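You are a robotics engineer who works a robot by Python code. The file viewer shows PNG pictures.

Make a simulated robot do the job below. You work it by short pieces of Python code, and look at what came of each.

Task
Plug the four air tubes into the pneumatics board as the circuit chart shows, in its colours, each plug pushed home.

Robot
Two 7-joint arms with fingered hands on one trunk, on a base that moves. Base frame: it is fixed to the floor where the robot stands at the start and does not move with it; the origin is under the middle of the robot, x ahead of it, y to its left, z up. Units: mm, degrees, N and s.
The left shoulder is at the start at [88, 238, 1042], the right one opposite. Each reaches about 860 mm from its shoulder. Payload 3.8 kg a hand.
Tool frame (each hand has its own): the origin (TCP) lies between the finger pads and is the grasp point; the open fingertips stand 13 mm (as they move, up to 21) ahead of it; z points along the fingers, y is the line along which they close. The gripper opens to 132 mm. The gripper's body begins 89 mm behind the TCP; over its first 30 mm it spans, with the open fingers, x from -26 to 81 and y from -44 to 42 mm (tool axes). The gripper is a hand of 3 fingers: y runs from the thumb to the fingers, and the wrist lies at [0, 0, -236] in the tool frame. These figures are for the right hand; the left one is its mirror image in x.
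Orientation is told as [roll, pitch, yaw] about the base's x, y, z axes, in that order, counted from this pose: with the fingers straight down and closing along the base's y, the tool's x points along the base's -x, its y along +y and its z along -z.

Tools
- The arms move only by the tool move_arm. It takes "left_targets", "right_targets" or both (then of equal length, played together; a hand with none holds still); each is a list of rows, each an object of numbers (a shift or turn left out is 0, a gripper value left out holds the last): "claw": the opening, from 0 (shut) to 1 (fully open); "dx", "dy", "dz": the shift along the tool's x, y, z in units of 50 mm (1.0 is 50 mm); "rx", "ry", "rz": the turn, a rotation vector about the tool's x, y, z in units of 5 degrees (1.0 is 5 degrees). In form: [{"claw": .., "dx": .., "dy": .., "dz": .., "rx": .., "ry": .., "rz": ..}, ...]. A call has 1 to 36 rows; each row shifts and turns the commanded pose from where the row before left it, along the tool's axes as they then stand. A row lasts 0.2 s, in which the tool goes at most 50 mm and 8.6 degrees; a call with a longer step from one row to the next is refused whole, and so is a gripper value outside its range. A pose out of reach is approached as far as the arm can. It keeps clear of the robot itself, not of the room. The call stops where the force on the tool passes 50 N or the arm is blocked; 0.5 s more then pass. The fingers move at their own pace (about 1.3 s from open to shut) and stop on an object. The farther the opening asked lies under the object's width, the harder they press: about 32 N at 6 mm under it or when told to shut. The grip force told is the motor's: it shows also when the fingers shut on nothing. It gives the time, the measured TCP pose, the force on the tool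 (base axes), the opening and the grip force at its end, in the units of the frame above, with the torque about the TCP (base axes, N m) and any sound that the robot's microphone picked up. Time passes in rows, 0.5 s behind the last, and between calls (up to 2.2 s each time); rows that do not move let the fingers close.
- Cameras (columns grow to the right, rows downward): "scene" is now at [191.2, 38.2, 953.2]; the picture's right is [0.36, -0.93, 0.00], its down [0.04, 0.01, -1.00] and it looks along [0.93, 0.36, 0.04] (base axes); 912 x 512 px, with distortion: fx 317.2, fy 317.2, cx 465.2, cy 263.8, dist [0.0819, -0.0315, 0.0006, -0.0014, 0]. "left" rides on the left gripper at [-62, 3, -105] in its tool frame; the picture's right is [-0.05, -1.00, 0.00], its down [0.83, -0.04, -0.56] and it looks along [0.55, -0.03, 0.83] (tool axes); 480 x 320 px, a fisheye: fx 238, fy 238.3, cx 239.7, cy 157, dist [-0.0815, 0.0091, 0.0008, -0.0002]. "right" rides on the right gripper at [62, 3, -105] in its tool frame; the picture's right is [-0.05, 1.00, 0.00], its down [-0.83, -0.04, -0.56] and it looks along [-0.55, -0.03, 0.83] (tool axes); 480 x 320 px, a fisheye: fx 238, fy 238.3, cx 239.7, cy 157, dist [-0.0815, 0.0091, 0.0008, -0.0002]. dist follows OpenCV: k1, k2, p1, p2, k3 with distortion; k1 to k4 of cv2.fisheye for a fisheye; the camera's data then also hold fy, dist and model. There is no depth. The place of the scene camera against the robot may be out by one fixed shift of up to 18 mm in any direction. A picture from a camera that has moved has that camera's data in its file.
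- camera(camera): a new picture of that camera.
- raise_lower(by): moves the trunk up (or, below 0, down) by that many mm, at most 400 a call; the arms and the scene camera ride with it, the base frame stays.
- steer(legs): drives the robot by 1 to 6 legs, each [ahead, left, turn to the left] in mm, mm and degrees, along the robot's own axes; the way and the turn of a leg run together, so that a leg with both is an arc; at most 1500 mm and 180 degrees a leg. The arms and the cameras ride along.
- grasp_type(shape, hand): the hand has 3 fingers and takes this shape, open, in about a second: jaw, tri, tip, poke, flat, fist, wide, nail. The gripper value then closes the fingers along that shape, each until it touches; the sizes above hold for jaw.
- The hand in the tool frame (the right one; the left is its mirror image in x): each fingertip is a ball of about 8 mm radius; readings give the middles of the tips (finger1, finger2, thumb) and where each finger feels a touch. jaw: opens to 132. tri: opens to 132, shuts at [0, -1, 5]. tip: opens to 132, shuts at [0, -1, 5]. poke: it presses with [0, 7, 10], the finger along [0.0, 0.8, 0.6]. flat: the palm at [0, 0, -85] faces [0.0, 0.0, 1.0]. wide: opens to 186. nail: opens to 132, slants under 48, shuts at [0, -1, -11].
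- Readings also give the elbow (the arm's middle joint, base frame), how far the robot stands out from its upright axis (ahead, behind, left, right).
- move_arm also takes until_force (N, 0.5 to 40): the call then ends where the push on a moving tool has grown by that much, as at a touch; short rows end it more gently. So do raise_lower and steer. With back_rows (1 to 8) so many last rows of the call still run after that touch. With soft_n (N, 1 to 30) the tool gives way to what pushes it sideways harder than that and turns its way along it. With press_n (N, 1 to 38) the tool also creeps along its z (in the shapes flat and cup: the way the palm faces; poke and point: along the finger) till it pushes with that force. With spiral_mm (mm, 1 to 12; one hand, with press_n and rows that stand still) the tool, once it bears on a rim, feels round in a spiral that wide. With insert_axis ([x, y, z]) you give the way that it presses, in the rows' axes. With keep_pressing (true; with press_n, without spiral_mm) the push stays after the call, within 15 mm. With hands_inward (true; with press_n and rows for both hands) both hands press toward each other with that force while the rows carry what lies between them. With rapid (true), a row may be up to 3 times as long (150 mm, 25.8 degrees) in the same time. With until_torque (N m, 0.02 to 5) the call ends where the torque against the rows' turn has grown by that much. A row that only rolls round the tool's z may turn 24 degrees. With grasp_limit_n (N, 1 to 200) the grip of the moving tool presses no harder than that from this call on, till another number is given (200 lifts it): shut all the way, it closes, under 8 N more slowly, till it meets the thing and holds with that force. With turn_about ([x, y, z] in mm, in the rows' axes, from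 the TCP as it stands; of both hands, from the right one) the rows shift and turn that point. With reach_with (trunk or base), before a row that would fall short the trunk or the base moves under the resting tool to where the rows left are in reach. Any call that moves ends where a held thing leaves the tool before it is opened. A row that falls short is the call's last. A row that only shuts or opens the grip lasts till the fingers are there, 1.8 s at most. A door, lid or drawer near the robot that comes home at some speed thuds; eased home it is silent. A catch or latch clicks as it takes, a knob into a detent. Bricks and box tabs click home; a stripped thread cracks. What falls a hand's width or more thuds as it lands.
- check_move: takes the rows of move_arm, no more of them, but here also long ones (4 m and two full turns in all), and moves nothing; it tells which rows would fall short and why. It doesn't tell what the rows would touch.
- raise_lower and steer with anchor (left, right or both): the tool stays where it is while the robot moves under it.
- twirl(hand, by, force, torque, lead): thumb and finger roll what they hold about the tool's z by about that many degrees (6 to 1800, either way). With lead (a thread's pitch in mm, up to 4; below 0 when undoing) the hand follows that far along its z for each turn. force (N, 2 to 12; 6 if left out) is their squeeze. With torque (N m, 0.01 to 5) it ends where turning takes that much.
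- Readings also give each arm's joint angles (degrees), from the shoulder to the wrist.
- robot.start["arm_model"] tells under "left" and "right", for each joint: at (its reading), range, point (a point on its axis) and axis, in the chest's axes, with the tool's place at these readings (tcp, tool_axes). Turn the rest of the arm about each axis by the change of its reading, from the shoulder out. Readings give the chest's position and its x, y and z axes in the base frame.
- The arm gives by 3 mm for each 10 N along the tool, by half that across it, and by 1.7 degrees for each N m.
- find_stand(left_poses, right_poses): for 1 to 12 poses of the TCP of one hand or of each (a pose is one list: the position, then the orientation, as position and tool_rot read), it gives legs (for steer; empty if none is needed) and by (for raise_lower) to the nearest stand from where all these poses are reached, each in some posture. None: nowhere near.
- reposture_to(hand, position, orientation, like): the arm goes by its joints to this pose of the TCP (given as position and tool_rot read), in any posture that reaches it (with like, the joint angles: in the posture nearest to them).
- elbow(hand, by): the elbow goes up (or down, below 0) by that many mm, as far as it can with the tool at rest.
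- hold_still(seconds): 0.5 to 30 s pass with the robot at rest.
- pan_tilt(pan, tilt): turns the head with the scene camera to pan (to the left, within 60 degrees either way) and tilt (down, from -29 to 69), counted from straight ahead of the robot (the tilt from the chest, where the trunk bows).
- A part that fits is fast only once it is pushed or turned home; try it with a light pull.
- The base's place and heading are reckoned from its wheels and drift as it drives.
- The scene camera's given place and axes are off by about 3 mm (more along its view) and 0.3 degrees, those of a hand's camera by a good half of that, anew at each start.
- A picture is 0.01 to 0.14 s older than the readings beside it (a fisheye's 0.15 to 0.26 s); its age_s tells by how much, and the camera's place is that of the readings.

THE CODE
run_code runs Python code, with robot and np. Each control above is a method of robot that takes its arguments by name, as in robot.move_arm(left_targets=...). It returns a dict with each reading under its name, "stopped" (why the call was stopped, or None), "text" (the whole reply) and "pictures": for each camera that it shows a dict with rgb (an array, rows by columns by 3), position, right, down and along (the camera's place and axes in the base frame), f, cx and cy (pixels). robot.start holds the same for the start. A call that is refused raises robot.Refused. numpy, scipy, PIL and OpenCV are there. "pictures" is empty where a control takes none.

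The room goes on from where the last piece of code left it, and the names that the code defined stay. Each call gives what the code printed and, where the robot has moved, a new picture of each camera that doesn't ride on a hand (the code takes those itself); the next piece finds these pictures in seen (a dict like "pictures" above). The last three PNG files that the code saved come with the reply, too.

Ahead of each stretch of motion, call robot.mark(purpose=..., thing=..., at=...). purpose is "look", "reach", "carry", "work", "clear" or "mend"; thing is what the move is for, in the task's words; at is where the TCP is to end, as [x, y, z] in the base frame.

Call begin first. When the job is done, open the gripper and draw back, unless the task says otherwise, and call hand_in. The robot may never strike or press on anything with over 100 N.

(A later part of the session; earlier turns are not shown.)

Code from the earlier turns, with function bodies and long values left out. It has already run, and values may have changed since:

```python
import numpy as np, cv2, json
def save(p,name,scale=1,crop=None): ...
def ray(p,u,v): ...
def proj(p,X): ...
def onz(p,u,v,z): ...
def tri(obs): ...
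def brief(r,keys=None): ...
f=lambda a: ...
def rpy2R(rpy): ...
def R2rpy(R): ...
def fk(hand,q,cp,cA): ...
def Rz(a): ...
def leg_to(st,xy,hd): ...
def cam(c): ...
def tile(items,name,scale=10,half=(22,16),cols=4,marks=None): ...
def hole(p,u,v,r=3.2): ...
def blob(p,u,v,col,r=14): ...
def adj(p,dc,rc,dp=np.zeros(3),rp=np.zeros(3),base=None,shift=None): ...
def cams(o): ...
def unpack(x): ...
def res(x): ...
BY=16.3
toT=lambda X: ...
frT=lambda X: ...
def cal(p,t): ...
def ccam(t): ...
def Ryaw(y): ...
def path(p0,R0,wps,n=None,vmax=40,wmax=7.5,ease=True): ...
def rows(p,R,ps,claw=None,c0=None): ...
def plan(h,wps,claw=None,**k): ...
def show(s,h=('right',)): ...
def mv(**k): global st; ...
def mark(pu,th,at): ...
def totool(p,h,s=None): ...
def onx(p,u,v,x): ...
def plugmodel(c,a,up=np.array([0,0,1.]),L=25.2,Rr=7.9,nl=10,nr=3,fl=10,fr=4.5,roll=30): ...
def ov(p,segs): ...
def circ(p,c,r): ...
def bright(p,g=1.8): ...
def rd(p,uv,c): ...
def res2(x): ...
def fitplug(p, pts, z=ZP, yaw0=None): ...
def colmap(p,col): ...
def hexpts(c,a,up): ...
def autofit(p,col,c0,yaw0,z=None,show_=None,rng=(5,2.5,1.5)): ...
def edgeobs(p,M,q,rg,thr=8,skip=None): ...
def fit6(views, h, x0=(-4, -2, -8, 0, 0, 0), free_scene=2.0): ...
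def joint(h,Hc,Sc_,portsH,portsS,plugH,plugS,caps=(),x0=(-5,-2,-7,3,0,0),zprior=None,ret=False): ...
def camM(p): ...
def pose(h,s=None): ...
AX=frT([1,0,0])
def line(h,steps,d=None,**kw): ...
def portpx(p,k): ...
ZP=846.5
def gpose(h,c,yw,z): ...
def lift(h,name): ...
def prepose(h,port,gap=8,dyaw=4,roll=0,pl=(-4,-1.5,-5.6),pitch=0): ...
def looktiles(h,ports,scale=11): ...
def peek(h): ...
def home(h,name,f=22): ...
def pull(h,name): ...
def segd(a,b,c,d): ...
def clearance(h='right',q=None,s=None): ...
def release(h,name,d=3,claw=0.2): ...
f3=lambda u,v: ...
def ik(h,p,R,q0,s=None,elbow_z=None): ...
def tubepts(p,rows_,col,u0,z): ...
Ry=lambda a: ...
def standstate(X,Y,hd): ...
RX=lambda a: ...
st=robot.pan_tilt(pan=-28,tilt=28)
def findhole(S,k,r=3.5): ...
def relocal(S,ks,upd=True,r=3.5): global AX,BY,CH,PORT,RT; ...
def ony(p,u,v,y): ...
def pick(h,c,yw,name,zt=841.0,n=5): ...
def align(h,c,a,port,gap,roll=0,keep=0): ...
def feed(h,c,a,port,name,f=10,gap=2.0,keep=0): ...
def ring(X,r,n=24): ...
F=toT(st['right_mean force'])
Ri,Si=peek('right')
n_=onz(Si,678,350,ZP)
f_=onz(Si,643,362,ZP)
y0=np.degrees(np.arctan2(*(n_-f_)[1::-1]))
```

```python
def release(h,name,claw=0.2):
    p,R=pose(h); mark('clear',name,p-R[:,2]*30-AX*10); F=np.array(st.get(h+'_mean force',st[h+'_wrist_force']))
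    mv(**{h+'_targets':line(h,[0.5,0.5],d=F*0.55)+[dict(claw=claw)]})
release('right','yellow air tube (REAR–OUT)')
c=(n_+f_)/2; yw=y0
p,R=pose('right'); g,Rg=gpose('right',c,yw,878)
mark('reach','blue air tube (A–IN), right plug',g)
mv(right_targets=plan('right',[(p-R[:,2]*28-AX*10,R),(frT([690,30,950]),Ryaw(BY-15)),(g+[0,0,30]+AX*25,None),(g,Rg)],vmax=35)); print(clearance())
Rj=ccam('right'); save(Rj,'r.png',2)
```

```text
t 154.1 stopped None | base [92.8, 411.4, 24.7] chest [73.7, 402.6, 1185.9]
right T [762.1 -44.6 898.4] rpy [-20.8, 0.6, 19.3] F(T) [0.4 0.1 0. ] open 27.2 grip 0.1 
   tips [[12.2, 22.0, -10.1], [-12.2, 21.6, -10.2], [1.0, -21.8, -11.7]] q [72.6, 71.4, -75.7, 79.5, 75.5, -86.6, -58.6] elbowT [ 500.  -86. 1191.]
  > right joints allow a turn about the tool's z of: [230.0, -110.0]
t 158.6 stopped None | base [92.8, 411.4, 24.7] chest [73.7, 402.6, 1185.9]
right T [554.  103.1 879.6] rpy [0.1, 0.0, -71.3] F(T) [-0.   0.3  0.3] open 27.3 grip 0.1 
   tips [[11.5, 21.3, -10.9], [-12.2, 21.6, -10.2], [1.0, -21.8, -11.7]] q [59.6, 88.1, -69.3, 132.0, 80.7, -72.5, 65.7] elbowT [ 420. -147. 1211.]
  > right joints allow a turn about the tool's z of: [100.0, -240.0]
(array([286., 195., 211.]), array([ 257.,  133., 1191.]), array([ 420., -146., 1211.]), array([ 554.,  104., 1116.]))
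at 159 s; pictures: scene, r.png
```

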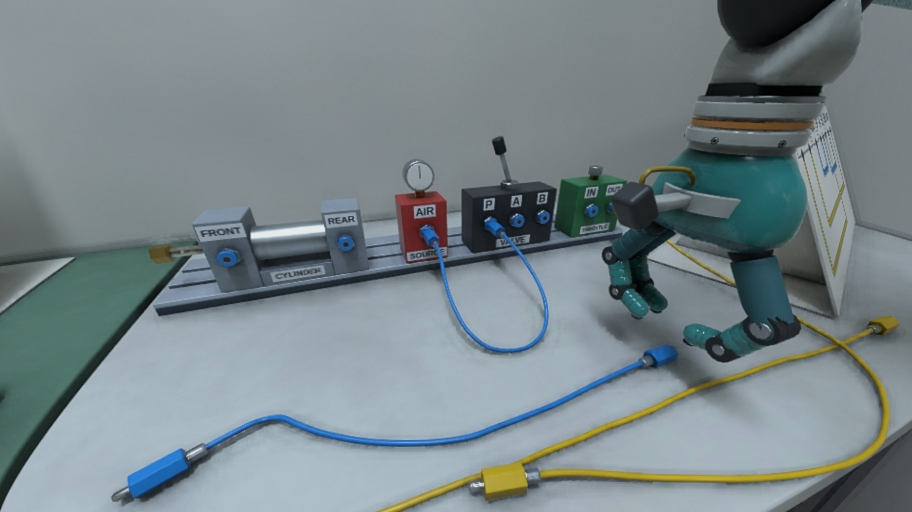

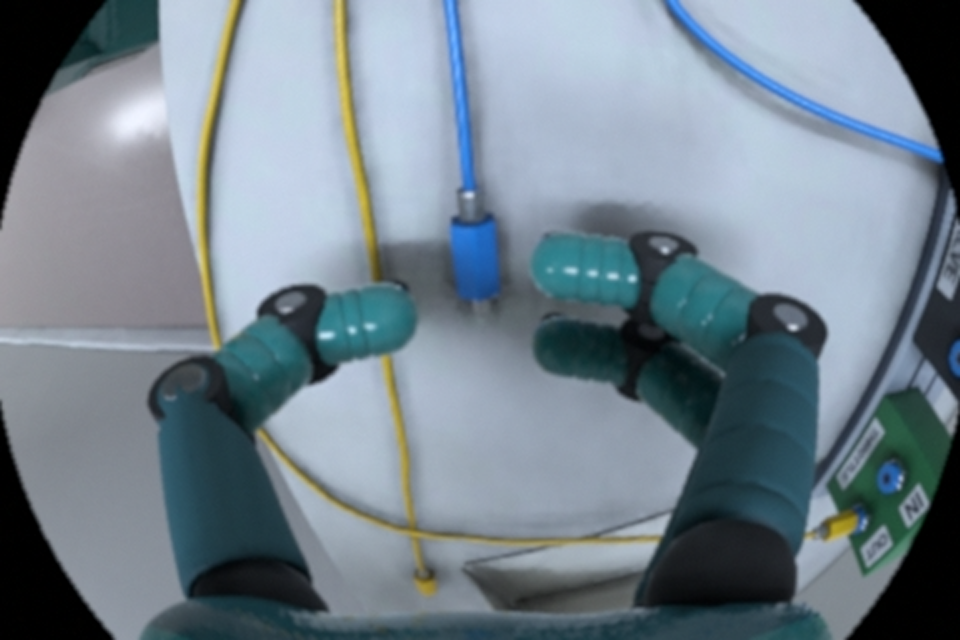

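```python
def pick(h,c,yw,name,zt=840.0,n=5,claw=0.19):
    p,R=pose(h); g,Rg=gpose(h,c,yw,zt); K=h+'_targets'
    mark('reach',name,np.r_[g[:2],838.0])
    mv(**{K:rows(p,R,path(p,R,[(g,Rg)],n=n),claw=claw)})
    for i in range(3):
        s=mv(**{K:[dict()]*4},press_n=3)
        if s[h+'_wrist_force'][2]>1.5: break
    mv(**{K:[dict(claw=0.0),dict(),dict()]},press_n=3,grasp_limit_n=5)
c,yw=autofit(Rj,'b',onz(Rj,237.5,128,ZP),yw+2,show_='b.png')
p,R=pose('right'); print(R.T@(c-p))
NM='blue air tube (A–IN), right plug'
pick('right',c,yw,NM,claw=0.175)
Rk=ccam('right'); lift('right',NM); Rl=ccam('right')
tile([(bright(Rk,1.5),235,155),(bright(Rl,1.5),235,155)],'a.png',8,(45,47),2)
```

```text
autofit n 36 rms 0.39 mean -0.32 T [555.38  94.63 846.5 ] yaw -68.7
[-6.84  0.49 33.02]
t 160.0 stopped None | base [92.8, 411.4, 24.7] chest [73.7, 402.6, 1185.9]
right T [554.1  99.1 836.7] rpy [-0.2, -0.1, -68.7] F(T) [ 0.5  0.5 -0.4] open 22.4 grip 0.1 
   tips [[11.4, 19.1, -11.1], [-12.3, 19.7, -10.9], [-0.5, -21.0, -12.1]] q [57.1, 85.1, -73.9, 129.2, 74.8, -68.4, 63.7] elbowT [ 425. -145. 1191.]
  > right joints allow a turn about the tool's z of: [110.0, -240.0]
t 161.0 stopped None | base [92.8, 411.4, 24.7] chest [73.4, 402.6, 1185.9]
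right T [552.7  99.7 837.2] rpy [-0.2, -0.1, -68.7] F(T) [-0.1 -1.2  4.6] open 23.0 grip 0.0 
   tips [[11.4, 19.1, -11.1], [-12.3, 19.7, -10.9], [-0.5, -21.0, -12.1]] q [57.0, 84.9, -73.9, 129.1, 74.7, -68.4, 63.7] elbowT [ 429. -142. 1192.]
  > left_mean force: [-0.13, 0.06, -0.26]
  > right_mean force: [-0.1, -0.56, 1.7]
  > right_touch: [[11.5, 18.0, -3.4], [-11.4, 17.5, -3.1], [-0.4, -20.6, -2.7]]
  > right joints allow a turn about the tool's z of: [110.0, -240.0]
t 162.1 stopped None | base [92.8, 411.4, 24.7] chest [73.7, 402.7, 1185.9]
right T [552.7  99.8 837. ] rpy [-0.1, -0.1, -68.7] F(T) [-0.6  0.1  3.1] open 12.6 grip 4.7 
   tips [[11.5, 13.1, -11.2], [-11.8, 12.6, -11.3], [0.2, -16.1, -12.3]] q [57.0, 84.9, -73.9, 129.1, 74.6, -68.3, 63.8] elbowT [ 429. -142. 1192.]
  > left_mean force: [0.22, 0.32, 0.09]
  > right_mean force: [-0.34, -0.72, 3.17]
  > right_touch: [[9.5, 7.5, -8.0], [-11.9, 7.5, -9.8], [0.1, -10.1, -10.2]]
  > right joints allow a turn about the tool's z of: [110.0, -240.0]
t 162.9 stopped None | base [92.8, 411.4, 24.7] chest [74.2, 403.1, 1185.5]
right T [554.   99.3 845.9] rpy [-0.1, -0.1, -68.7] F(T) [-1.1 -0.2 -0.7] open 12.0 grip 5.6 
   tips [[11.5, 13.1, -11.2], [-11.8, 12.6, -11.3], [0.2, -16.1, -12.3]] q [57.7, 85.9, -73.2, 130.0, 75.7, -69.0, 63.7] elbowT [ 429. -144. 1196.]
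  > right_touch: [[9.7, 5.4, -10.4], [-11.0, 6.3, -10.5], [-0.2, -9.6, -10.3]]
  > right joints allow a turn about the tool's z of: [110.0, -230.0]
t 163.8 stopped None | base [92.8, 411.4, 24.7] chest [74.2, 402.9, 1185.5]
right T [552.9 100.8 861.2] rpy [-0.1, -0.1, -68.7] F(T) [-0.3 -0.   0.7] open 9.8 grip 13.9 
   tips [[11.3, 11.8, -11.5], [-11.5, 11.9, -11.1], [0.8, -15.3, -12.6]] q [59.0, 87.3, -72.0, 131.2, 78.2, -70.3, 63.4] elbowT [ 422. -149. 1201.]
  > right_touch: [[9.8, 7.0, -9.6], [-11.0, 6.4, -10.2], [-0.2, -8.5, -10.2]]
  > right joints allow a turn about the tool's z of: [110.0, -230.0]
at 164 s; pictures: scene, b.png, a.png
```

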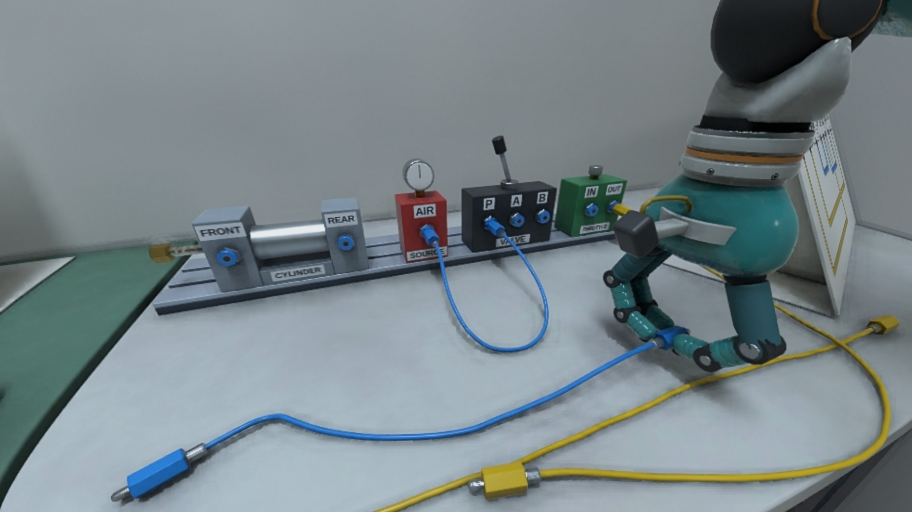

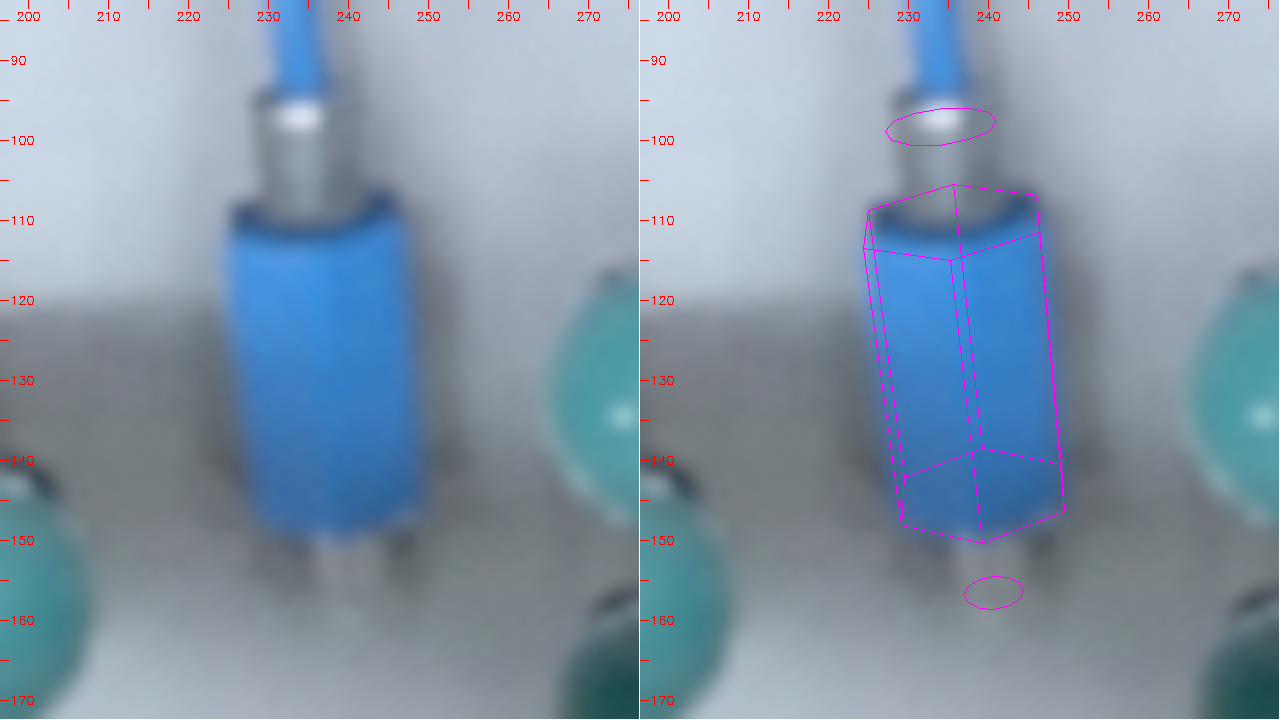

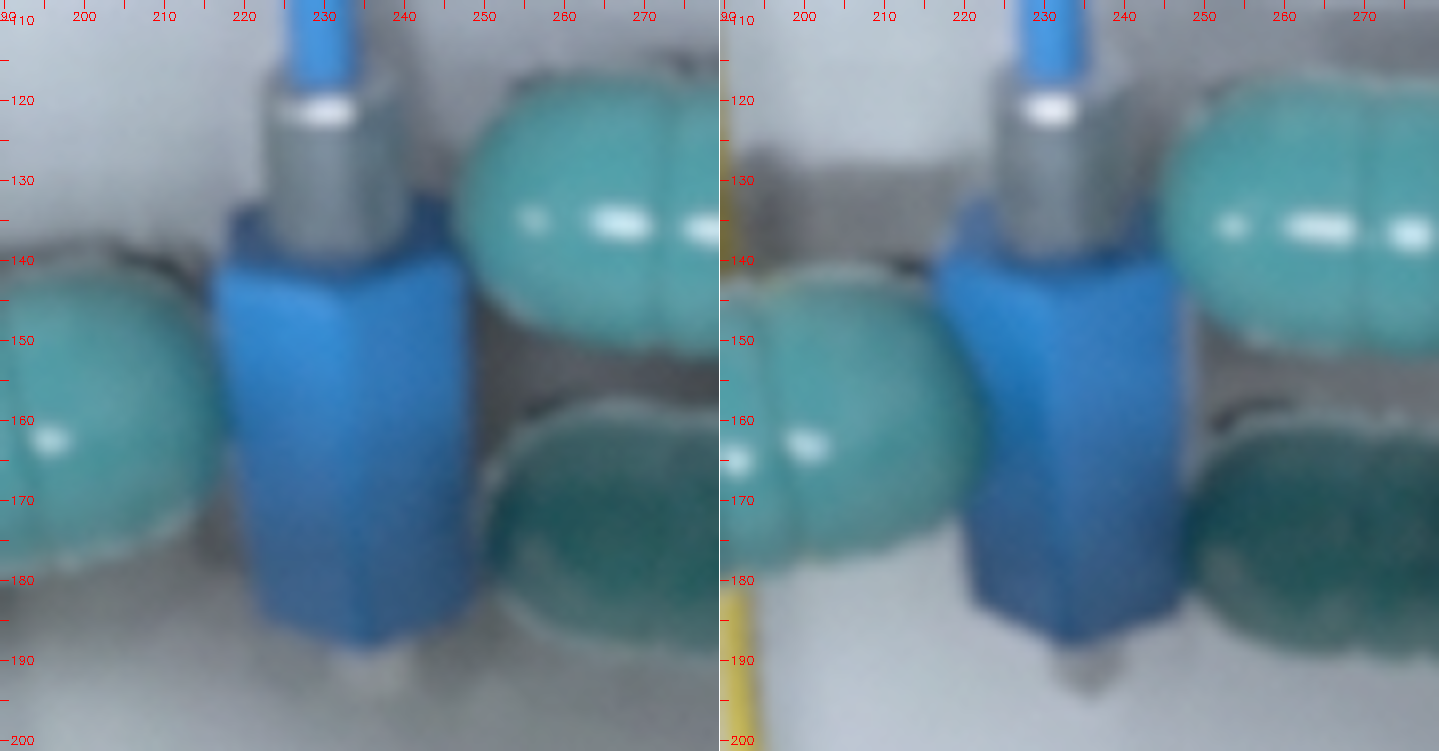

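```python
p,R=pose('right'); tg,Rg=prepose('right','IN',gap=35,dyaw=2,roll=-16,pl=(-4,-1,-7),pitch=1)
mark('carry','blue air tube (A–IN), plug to IN',tg)
mv(right_targets=plan('right',[(frT([560,50,895]),R),(frT([610,18,925]),None),(frT([675,8,912]),None),(tg,Rg)],vmax=30,wmax=7.5,claw=0.0),grasp_limit_n=28); print(clearance())
zt=np.mean([t[2] for t in st['right_touch']]); print(zt)
zp=float(np.interp(zt,[-10,-4.7],[-9,-4.8])); tg,Rg=prepose('right','IN',gap=8,dyaw=2,roll=-16,pl=(-4,-1,zp),pitch=1)
mv(right_targets=plan('right',[(tg,Rg)],vmax=12)); print(clearance())
Ri,Si=looktiles('right',['IN','B','A'])
```

```text
t 167.5 stopped None | base [92.8, 411.4, 24.7] chest [74.1, 402.8, 1185.6]
right T [720.4   0.1 893.8] rpy [-15.6, 1.0, 18.1] F(T) [-0.5 -0.8 -0.2] open 7.1 grip 19.5 
   tips [[11.8, 10.4, -11.0], [-12.3, 10.8, -10.7], [0.6, -14.0, -12.5]] q [70.1, 74.8, -72.7, 91.9, 79.3, -86.9, -49.6] elbowT [ 485. -100. 1191.]
  > right_touch: [[7.6, 6.5, -5.8], [-10.9, 4.8, -7.9], [-2.8, -8.7, -6.9]]
  > right joints allow a turn about the tool's z of: [220.0, -120.0]
(array([214.,  97., 134.]), array([ 259.,  134., 1194.]), array([ 484.,  -99., 1193.]), array([ 723.,   66., 1122.]))
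-6.866666666666667
t 168.9 stopped None | base [92.8, 411.4, 24.7] chest [74.2, 402.9, 1185.6]
right T [744.6   0.9 893.3] rpy [-15.9, 1.8, 18.4] F(T) [0.2 0.2 0.1] open 7.1 grip 19.7 
   tips [[11.8, 10.4, -11.0], [-12.3, 10.8, -10.7], [0.6, -14.0, -12.5]] q [71.5, 70.9, -72.7, 84.2, 79.2, -88.0, -54.0] elbowT [ 499.  -83. 1186.]
  > right_touch: [[8.2, 5.6, -6.6], [-10.9, 5.5, -7.5], [-3.7, -8.3, -6.3]]
  > right joints allow a turn about the tool's z of: [230.0, -120.0]
(array([197.,  92., 145.]), array([ 260.,  134., 1195.]), array([ 499.,  -84., 1187.]), array([ 750.,   66., 1122.]))
[745.9   -0.45 894.01] [-15.97   1.78  18.46]
at 169 s; pictures: scene, a.png, r.png, b.png
```

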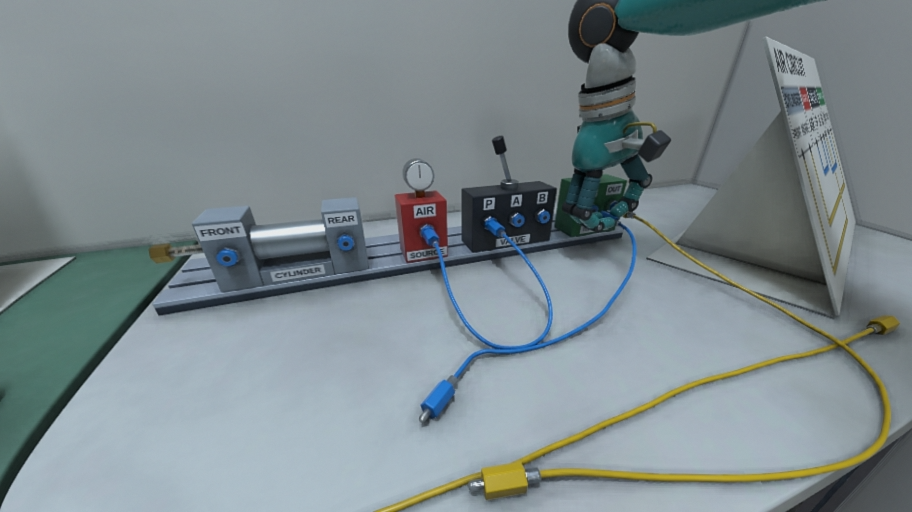

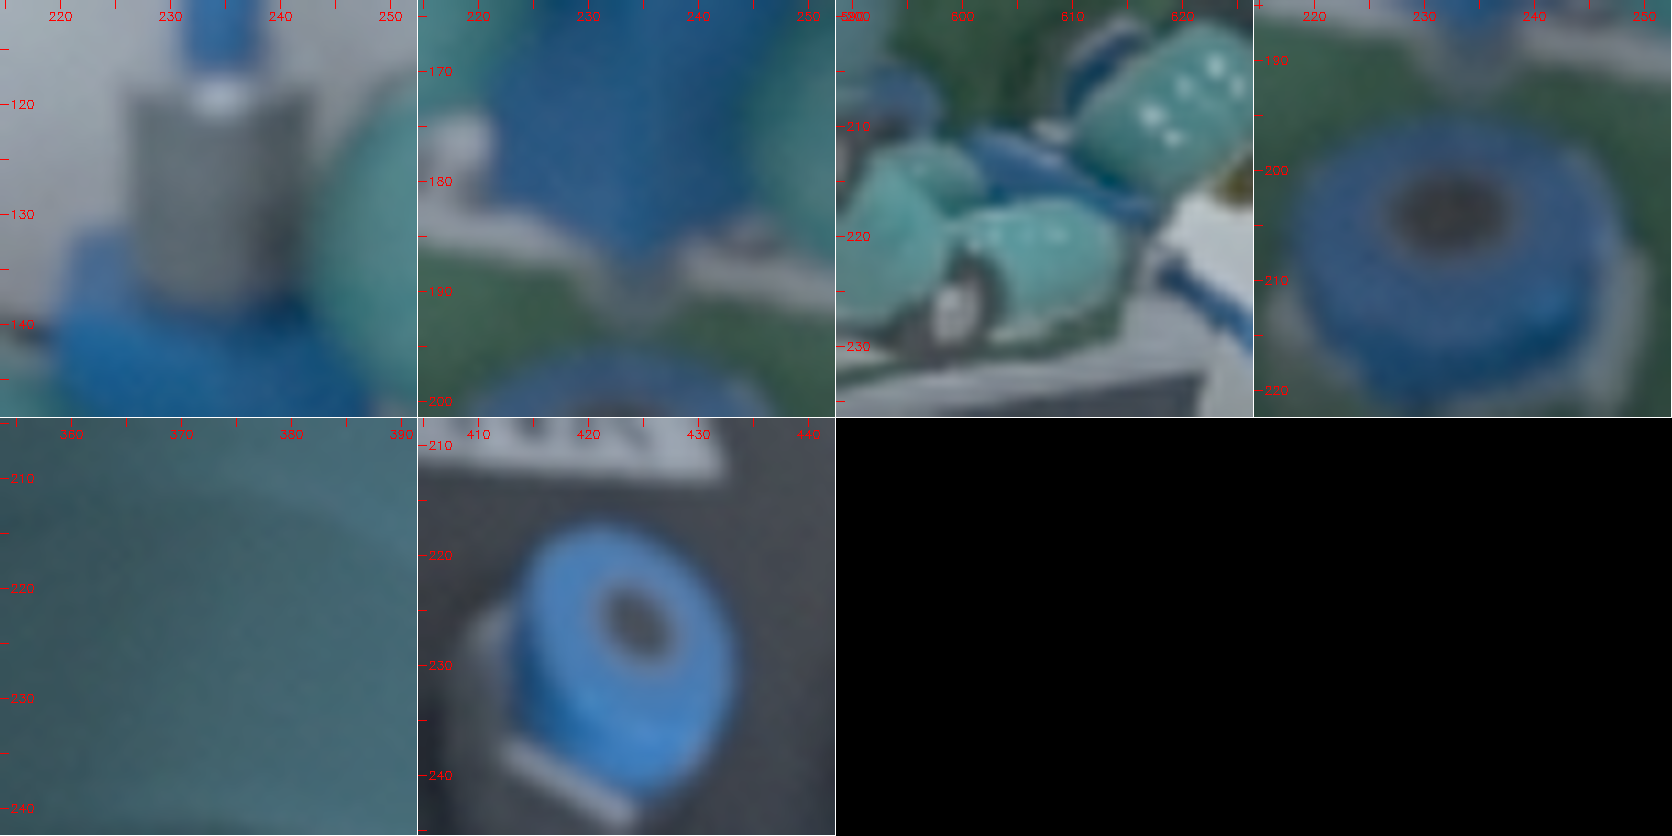

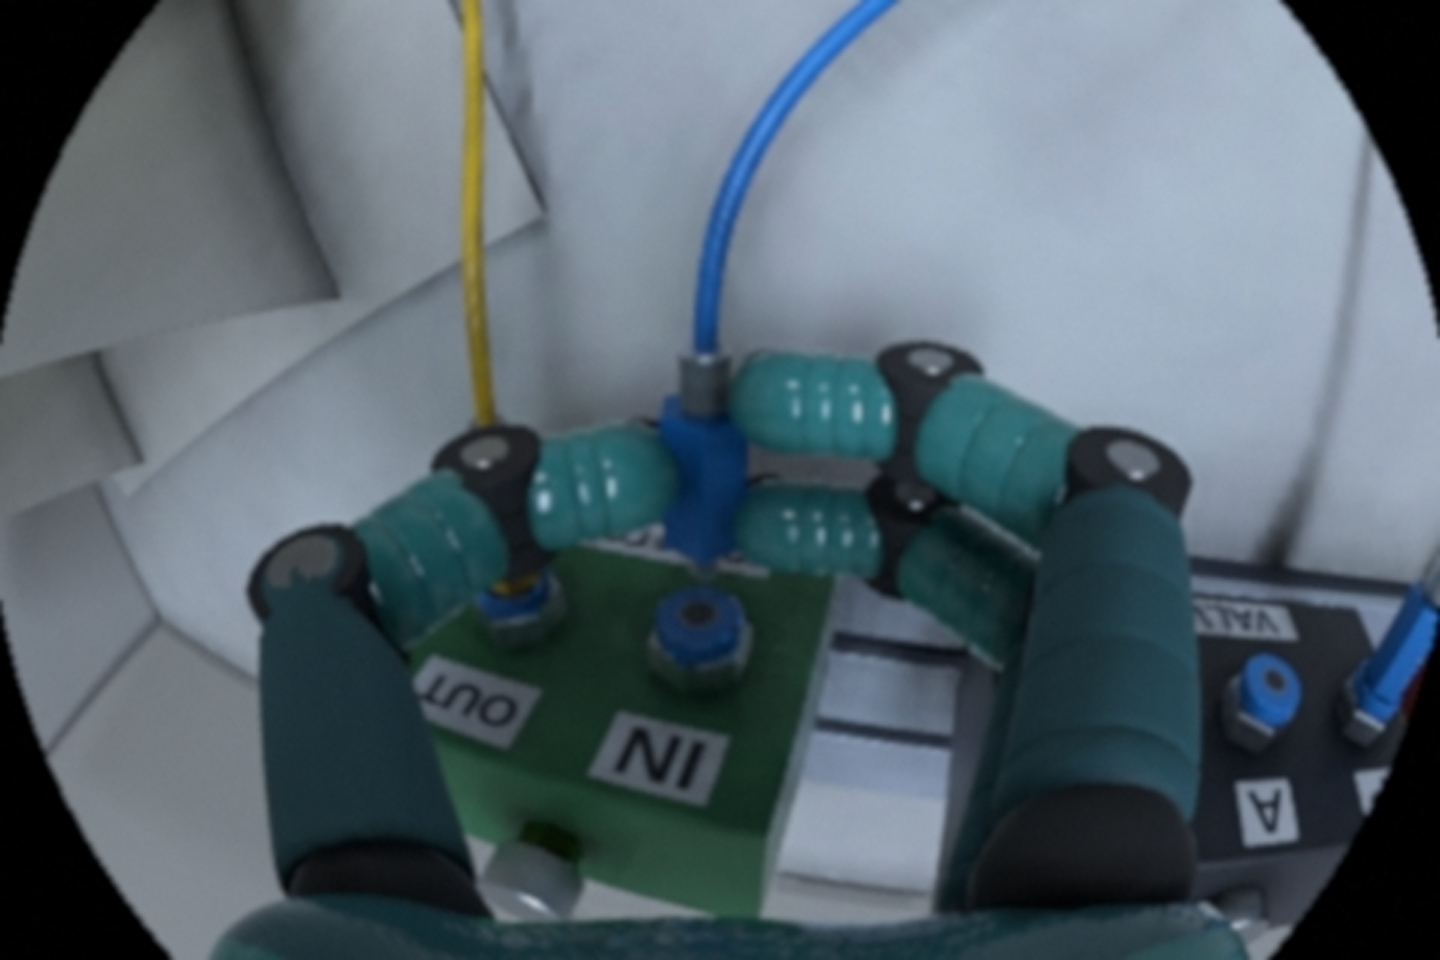

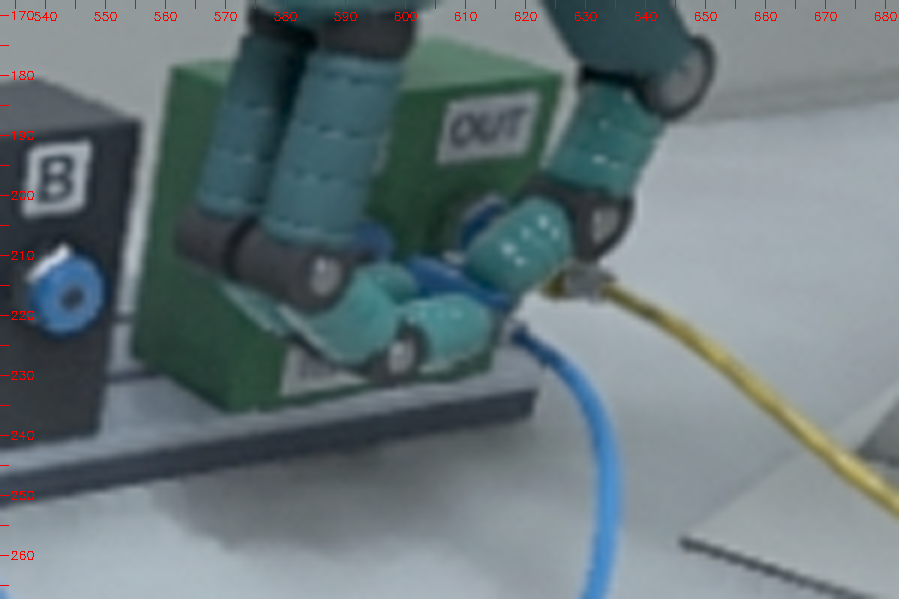

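```python
mv(right_targets=[dict(claw=0.0),dict(),dict()],grasp_limit_n=29)
Ri,Si=looktiles('right',['IN','A','P'])
```

```text
t 169.7 stopped None | base [92.8, 411.4, 24.7] chest [74.2, 402.8, 1185.6]
right T [744.5   0.8 893.3] rpy [-15.9, 1.8, 18.4] F(T) [-0.2 -0.8 -0.6] open 7.1 grip 20.3 
   tips [[11.8, 10.4, -11.0], [-12.3, 10.8, -10.7], [0.6, -14.0, -12.5]] q [71.5, 71.0, -72.7, 84.3, 79.2, -88.0, -54.0] elbowT [ 497.  -85. 1189.]
  > left_mean force: [0.13, -0.17, 0.07]
  > right_mean force: [0.15, -0.05, -0.01]
  > right_touch: [[7.6, 5.8, -6.4], [-11.0, 4.6, -7.8], [-2.8, -8.4, -7.5]]
  > right joints allow a turn about the tool's z of: [230.0, -120.0]
[745.81  -0.54 894.03] [-15.97   1.75  18.44]
at 170 s; pictures: scene, a.png, r.png, b.png
```

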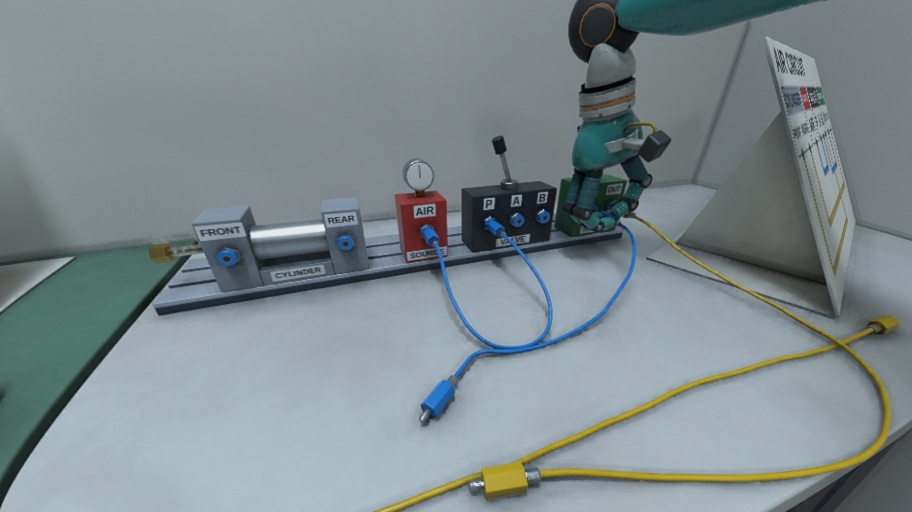

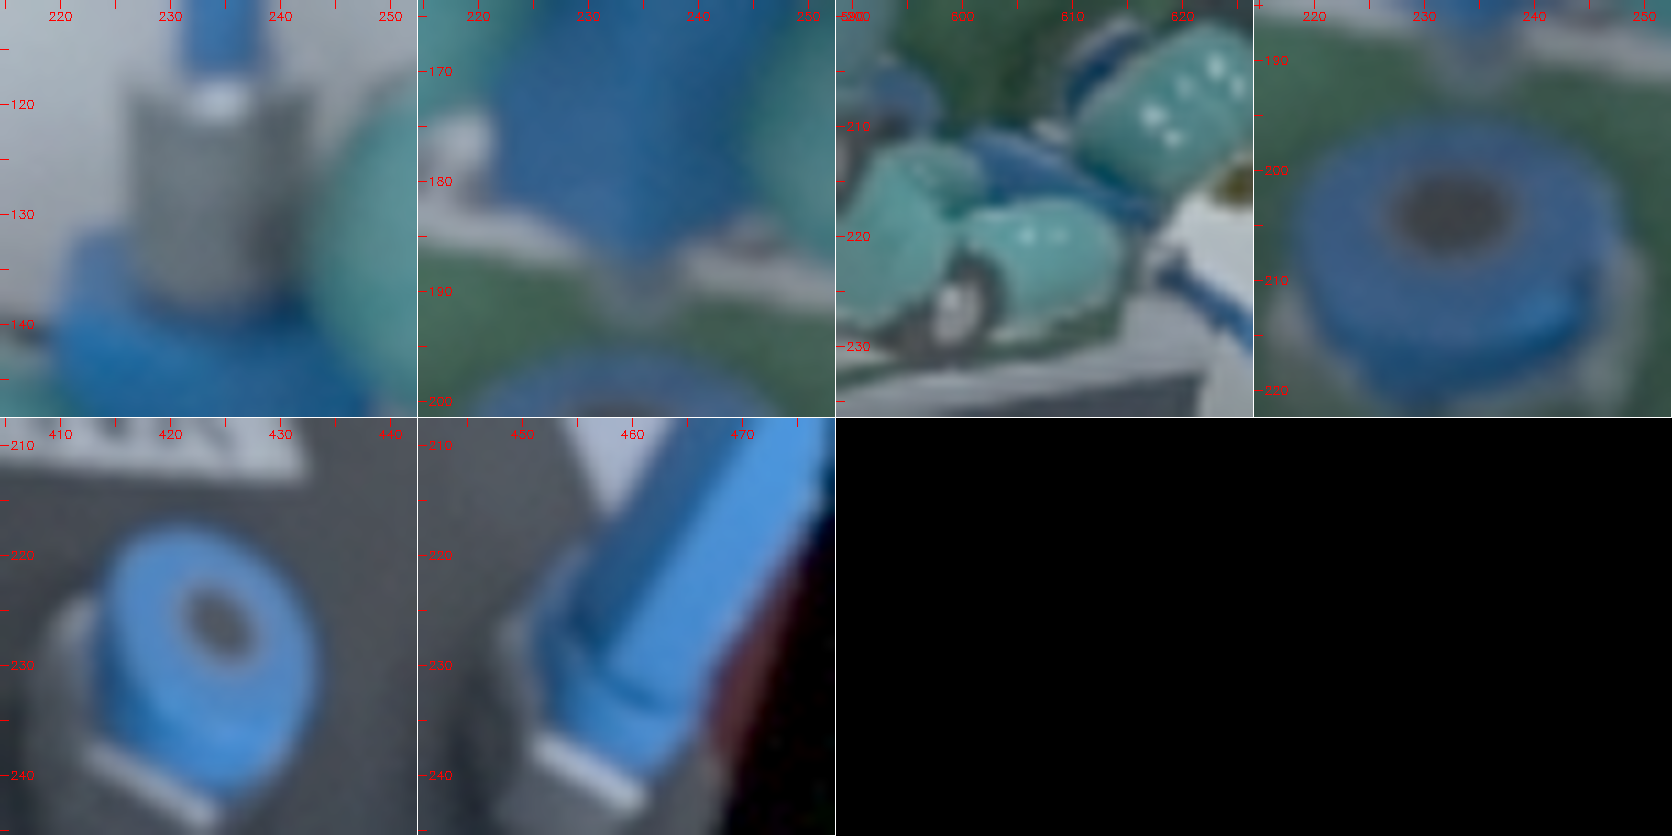

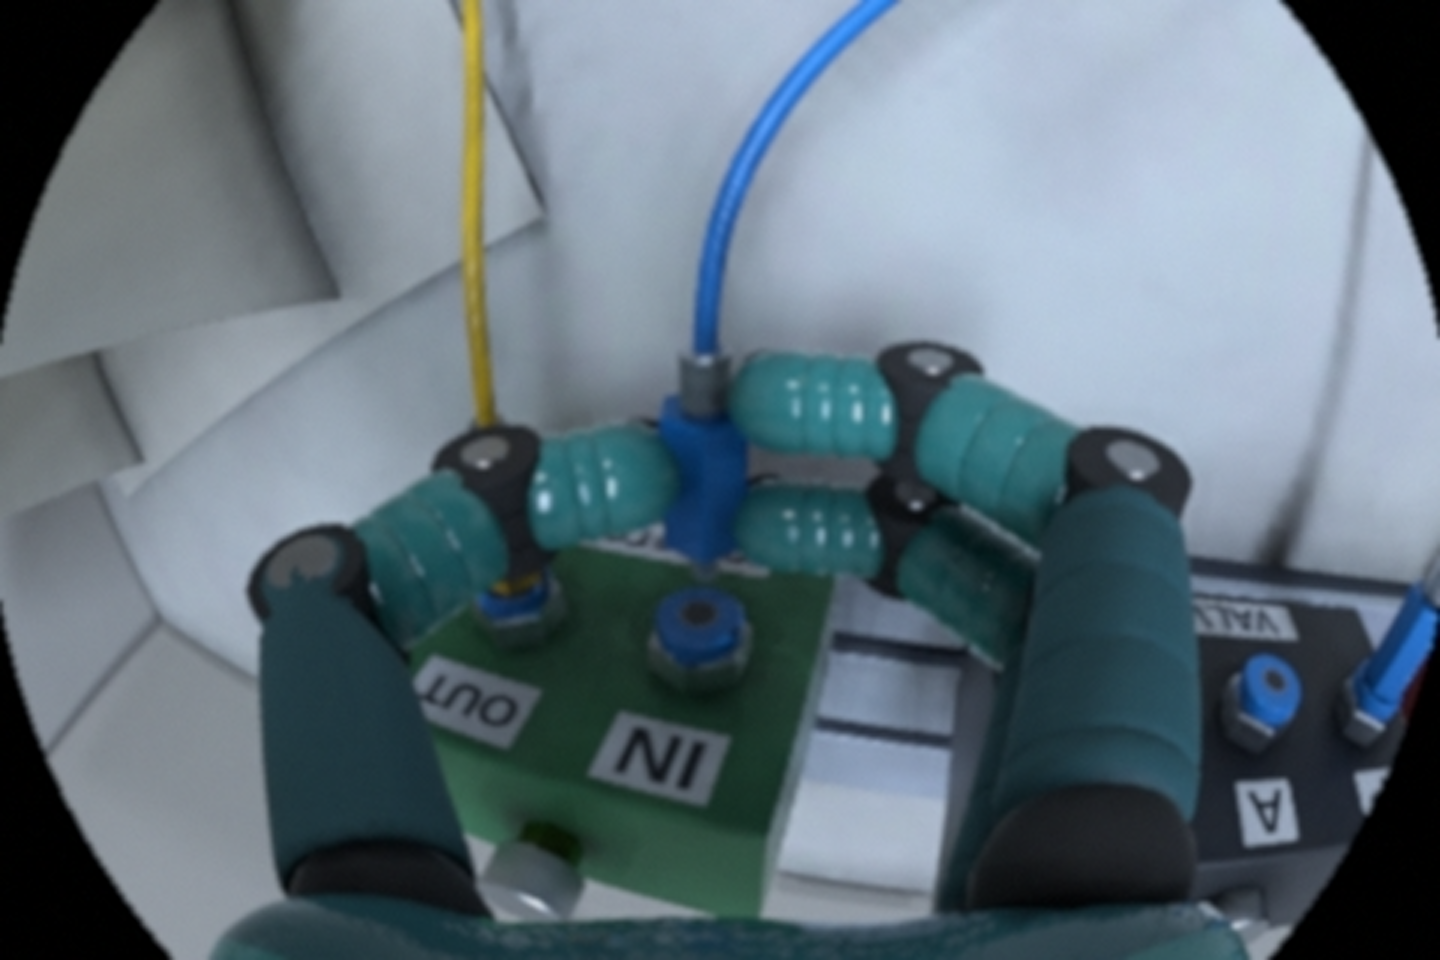

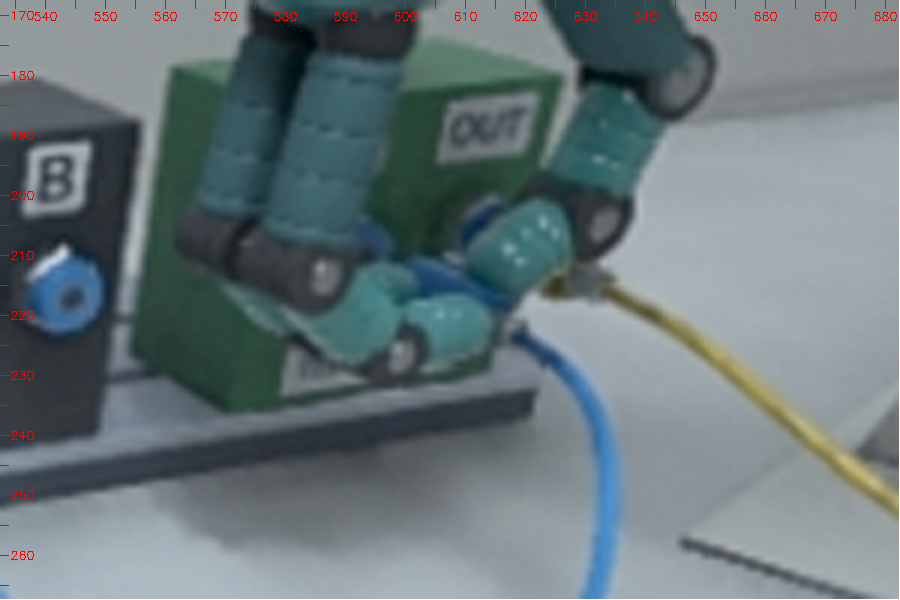

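```python
pS={k:findhole(Si,k) for k in ('FRONT','REAR','A','B')}
print(pS)
c,a,PN,x=joint('right',Ri,Si,{'IN':(232.2,204.0),'A':(424.5,226.2)},pS,
 {(1,90):(234.3,187.8),(1,150):(221.5,182),(1,30):(246,182.5),(-1,90):(233.5,144),(-1,210):(220.7,132),(-1,150):(219,141),'fer':(234.5,117.5)},
 {'fer':(618.3,223),(1,90):(602.5,210.3)},
 caps=[((309.7,120),(599.3,227)),((377.5,152.7),(586.5,213.5)),((161.3,150.3),(633,203.7))],zprior=(-6.5,1))
print(toT(PN['IN']), toT(c+a*22.5)-toT(PN['IN']))
Ri2,Si2=looktiles('right',['IN','A'])
```

```text
{'FRONT': (np.float64(226.18190567853705), np.float64(258.6333012512031)), 'REAR': (np.float64(345.32217637169487), np.float64(243.56151612410204)), 'A': (np.float64(518.8864734299517), np.float64(220.83695652173913)), 'B': (np.float64(544.5921938088829), np.float64(217.35127860026918))}
cost 8.2 n 57 plug(tool) [-3.79 -0.66 -6.63  3.44 -0.39 -0.91] sd [0.48 0.19 0.66 0.6  0.99 1.36] 
 board [-0.65 -0.77  0.51  0.15] [0.67 0.93 0.71 0.22] scene [-1.42 -0.75  0.77 -0.01 -0.02  0.03] scale,fer [0.17 9.45]
 plug T [749.75   0.77 900.47] axis T [ 1.   -0.02 -0.01] yaw -1.3 pitch -0.5
 caps tool [array([ 19.9,  33.3, -15.4]), array([ 20.8,  52.3, -44.1]), array([ 10.7, -32. , -19.6])]
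[781.03  -0.99 901.22] [-8.79  1.24 -0.94]
[745.81  -0.54 894.03] [-15.97   1.75  18.44]
at 170 s; pictures: a.png, r.png, b.png
```

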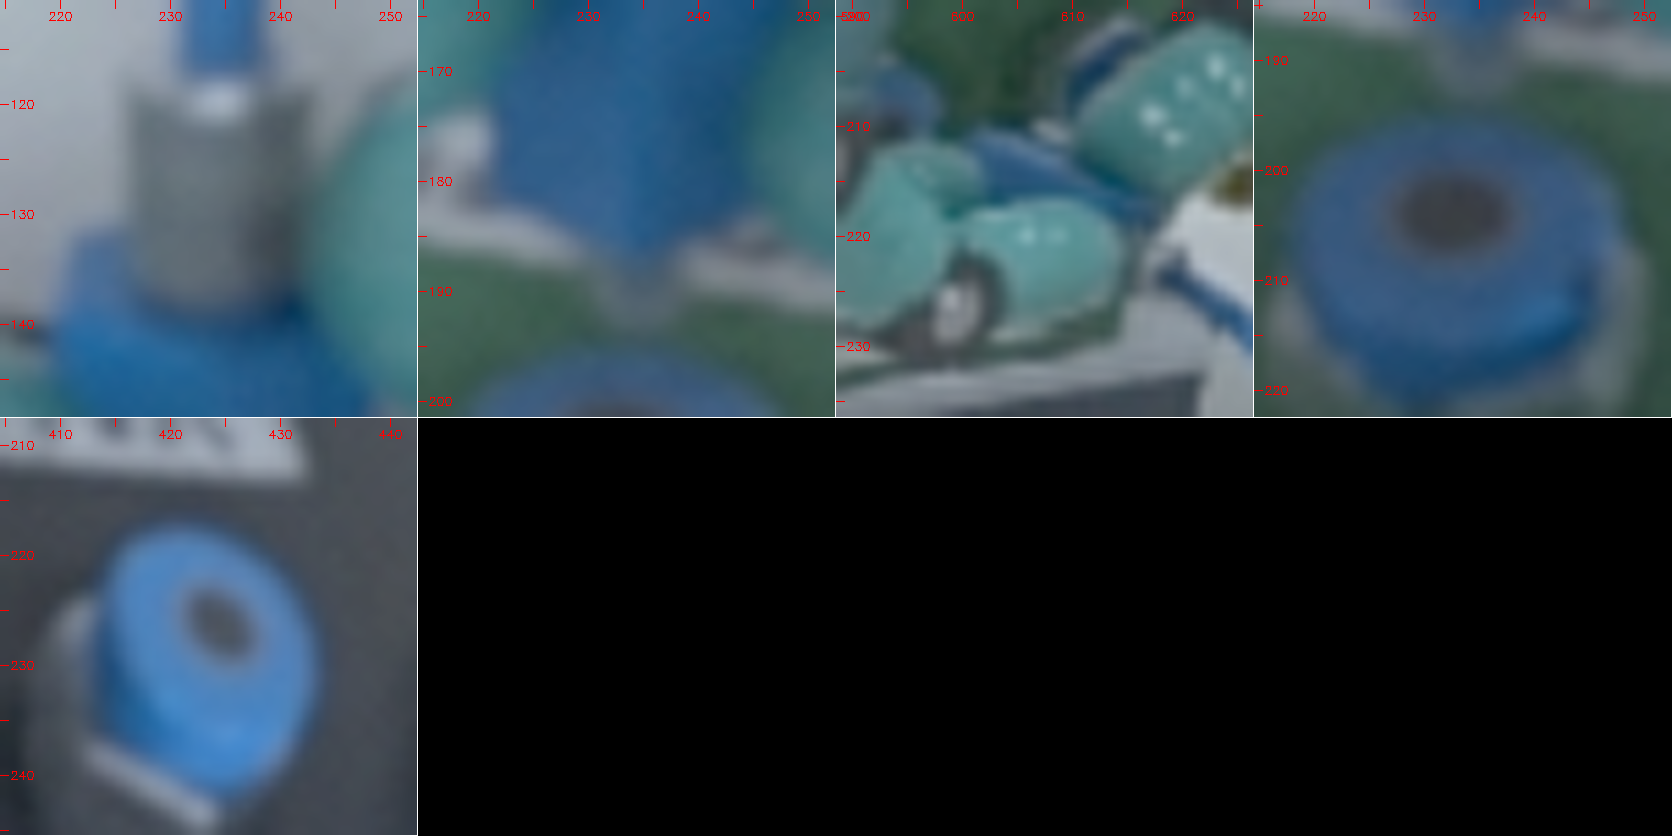

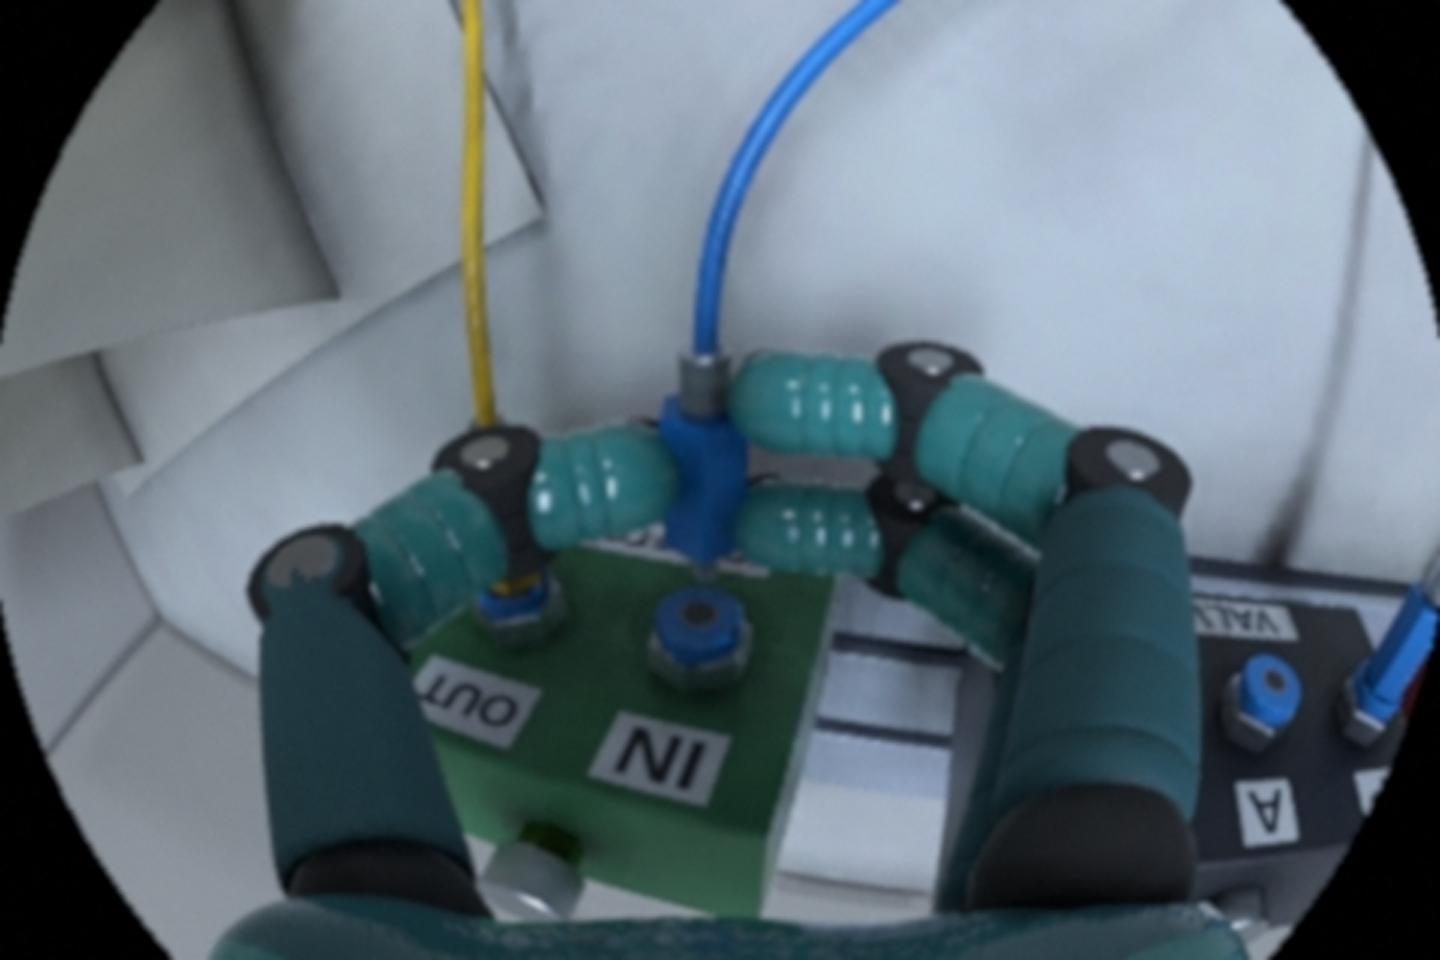

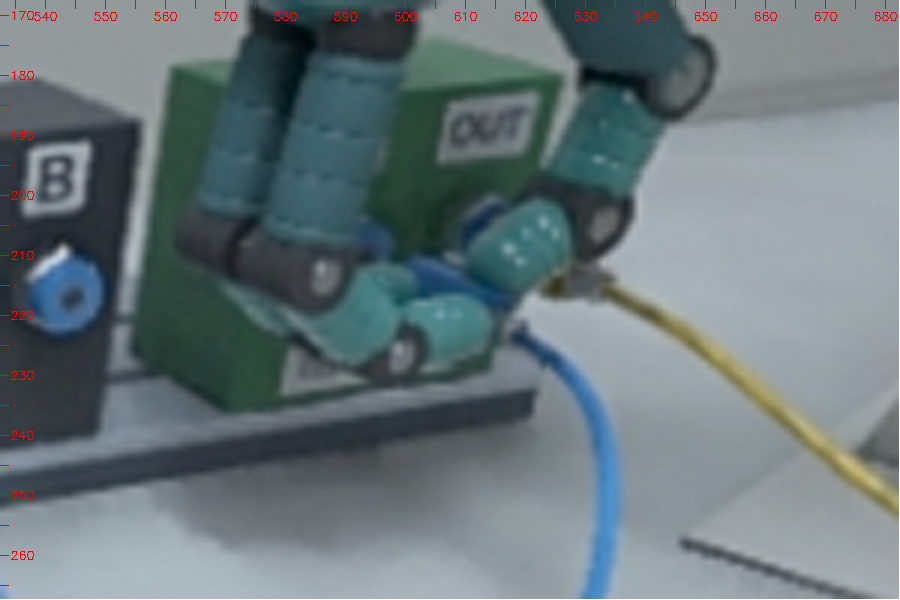

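```python
def feed2(h,c,a,port,name,depth=5.0,f=12,gap=2.0,keep=0,pitch_fix=False):
    p,R=pose(h); a2=a.copy()
    if not pitch_fix: a2[2]=0; a2/=np.linalg.norm(a2)
    tg,Rg=align(h,c,a2,port,gap,keep=keep); print(toT(tg),R2rpy(Rg))
    n=int(np.ceil((gap+depth)/1.4))
    ps=path(p,R,[(tg,Rg)],n=3)+[(tg+AX*(gap+depth)*(i+1)/n,Rg) for i in range(n)]
    mark('work',name,tg+AX*(gap+depth))
    mv(**{h+'_targets':rows(p,R,ps)+[dict(),dict()]},until_force=f)
feed2('right',c,a,PN['IN'],'blue plug into IN')
H,S=peek('right')
print(st['text'])
```

```text
[752.62  -2.4  894.78] [-15.97   1.75  19.75]
t 171.9 stopped None | base [92.7, 411.4, 24.7] chest [73.4, 402.6, 1185.6]
right T [756.3  -2.6 896.3] rpy [-15.9, 1.9, 19.3] F(T) [-5.6 -0.9  1.6] open 6.3 grip 29.1 
   tips [[11.8, 10.4, -11.0], [-12.3, 10.8, -10.7], [0.2, -13.0, -12.5]] q [72.2, 69.4, -72.7, 80.8, 78.9, -88.1, -56.9] elbowT [ 503.  -81. 1183.]
  > left_mean force: [-0.01, 0.27, -0.03]
  > right_mean force: [-4.61, -1.75, 1.6]
  > right_touch: [[7.3, 5.9, -5.3], [-10.3, 6.2, -7.5], [-2.7, -8.1, -6.4]]
  > right joints allow a turn about the tool's z of: [230.0, -110.0]
[758.35  -2.46 895.98] [-16.01   1.83  19.33]
time: 171.9
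left_position: [240.7, 864.4, 1191.7]
left_tool_rot: [0.2, -1.7, 24.6]
left_wrist_force: [-0.1, 0.1, 0.2]
left_mean force: [-0.01, 0.27, -0.03]
left_moment: [0.0, 0.02, -0.01]
left_opening: 132.0
left_finger_force: 0.1
left_shape: jaw
left_fingertips: [[-11.5, 74.3, 5.2], [11.8, 73.6, 5.5], [0.0, -74.2, 4.3]]
left_joint angles: [79.6, 93.5, -33.6, 113.1, -63.2, 115.2, -41.4]
left_elbow: [-14.4, 948.0, 1281.7]
right_position: [725.8, 212.7, 896.3]
right_tool_rot: [-15.9, 1.9, 19.3]
right_wrist_force: [-5.1, -2.5, 1.6]
right_mean force: [-4.61, -1.75, 1.6]
right_moment: [0.05, -0.07, -0.05]
right_opening: 6.3
right_finger_force: 29.1
right_shape: nail
right_fingertips: [[11.8, 10.4, -11.0], [-12.3, 10.8, -10.7], [0.2, -13.0, -12.5]]
right_touch: [[7.3, 5.9, -5.3], [-10.3, 6.2, -7.5], [-2.7, -8.1, -6.4]]
right_joint angles: [72.2, 69.4, -72.7, 80.8, 78.9, -88.1, -56.9]
right_elbow: [504.9, 65.6, 1182.8]
right joints allow a turn about the tool's z of: [230.0, -110.0]
trunk travel left (down, up): [-484.0, -2.0]
robot x, y, heading: [92.7, 411.4, 24.7]
stands out: [557.0, 280.0, 599.0, 551.0]
chest position: [73.4, 402.6, 1185.6]
chest axes: [[0.9032, 0.4149, -0.1098], [-0.4174, 0.9087, -0.0001], [0.0998, 0.0459, 0.994]]
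head pan, tilt: [-28.0, 28.0]
at 172 s; pictures: scene, a.png
```

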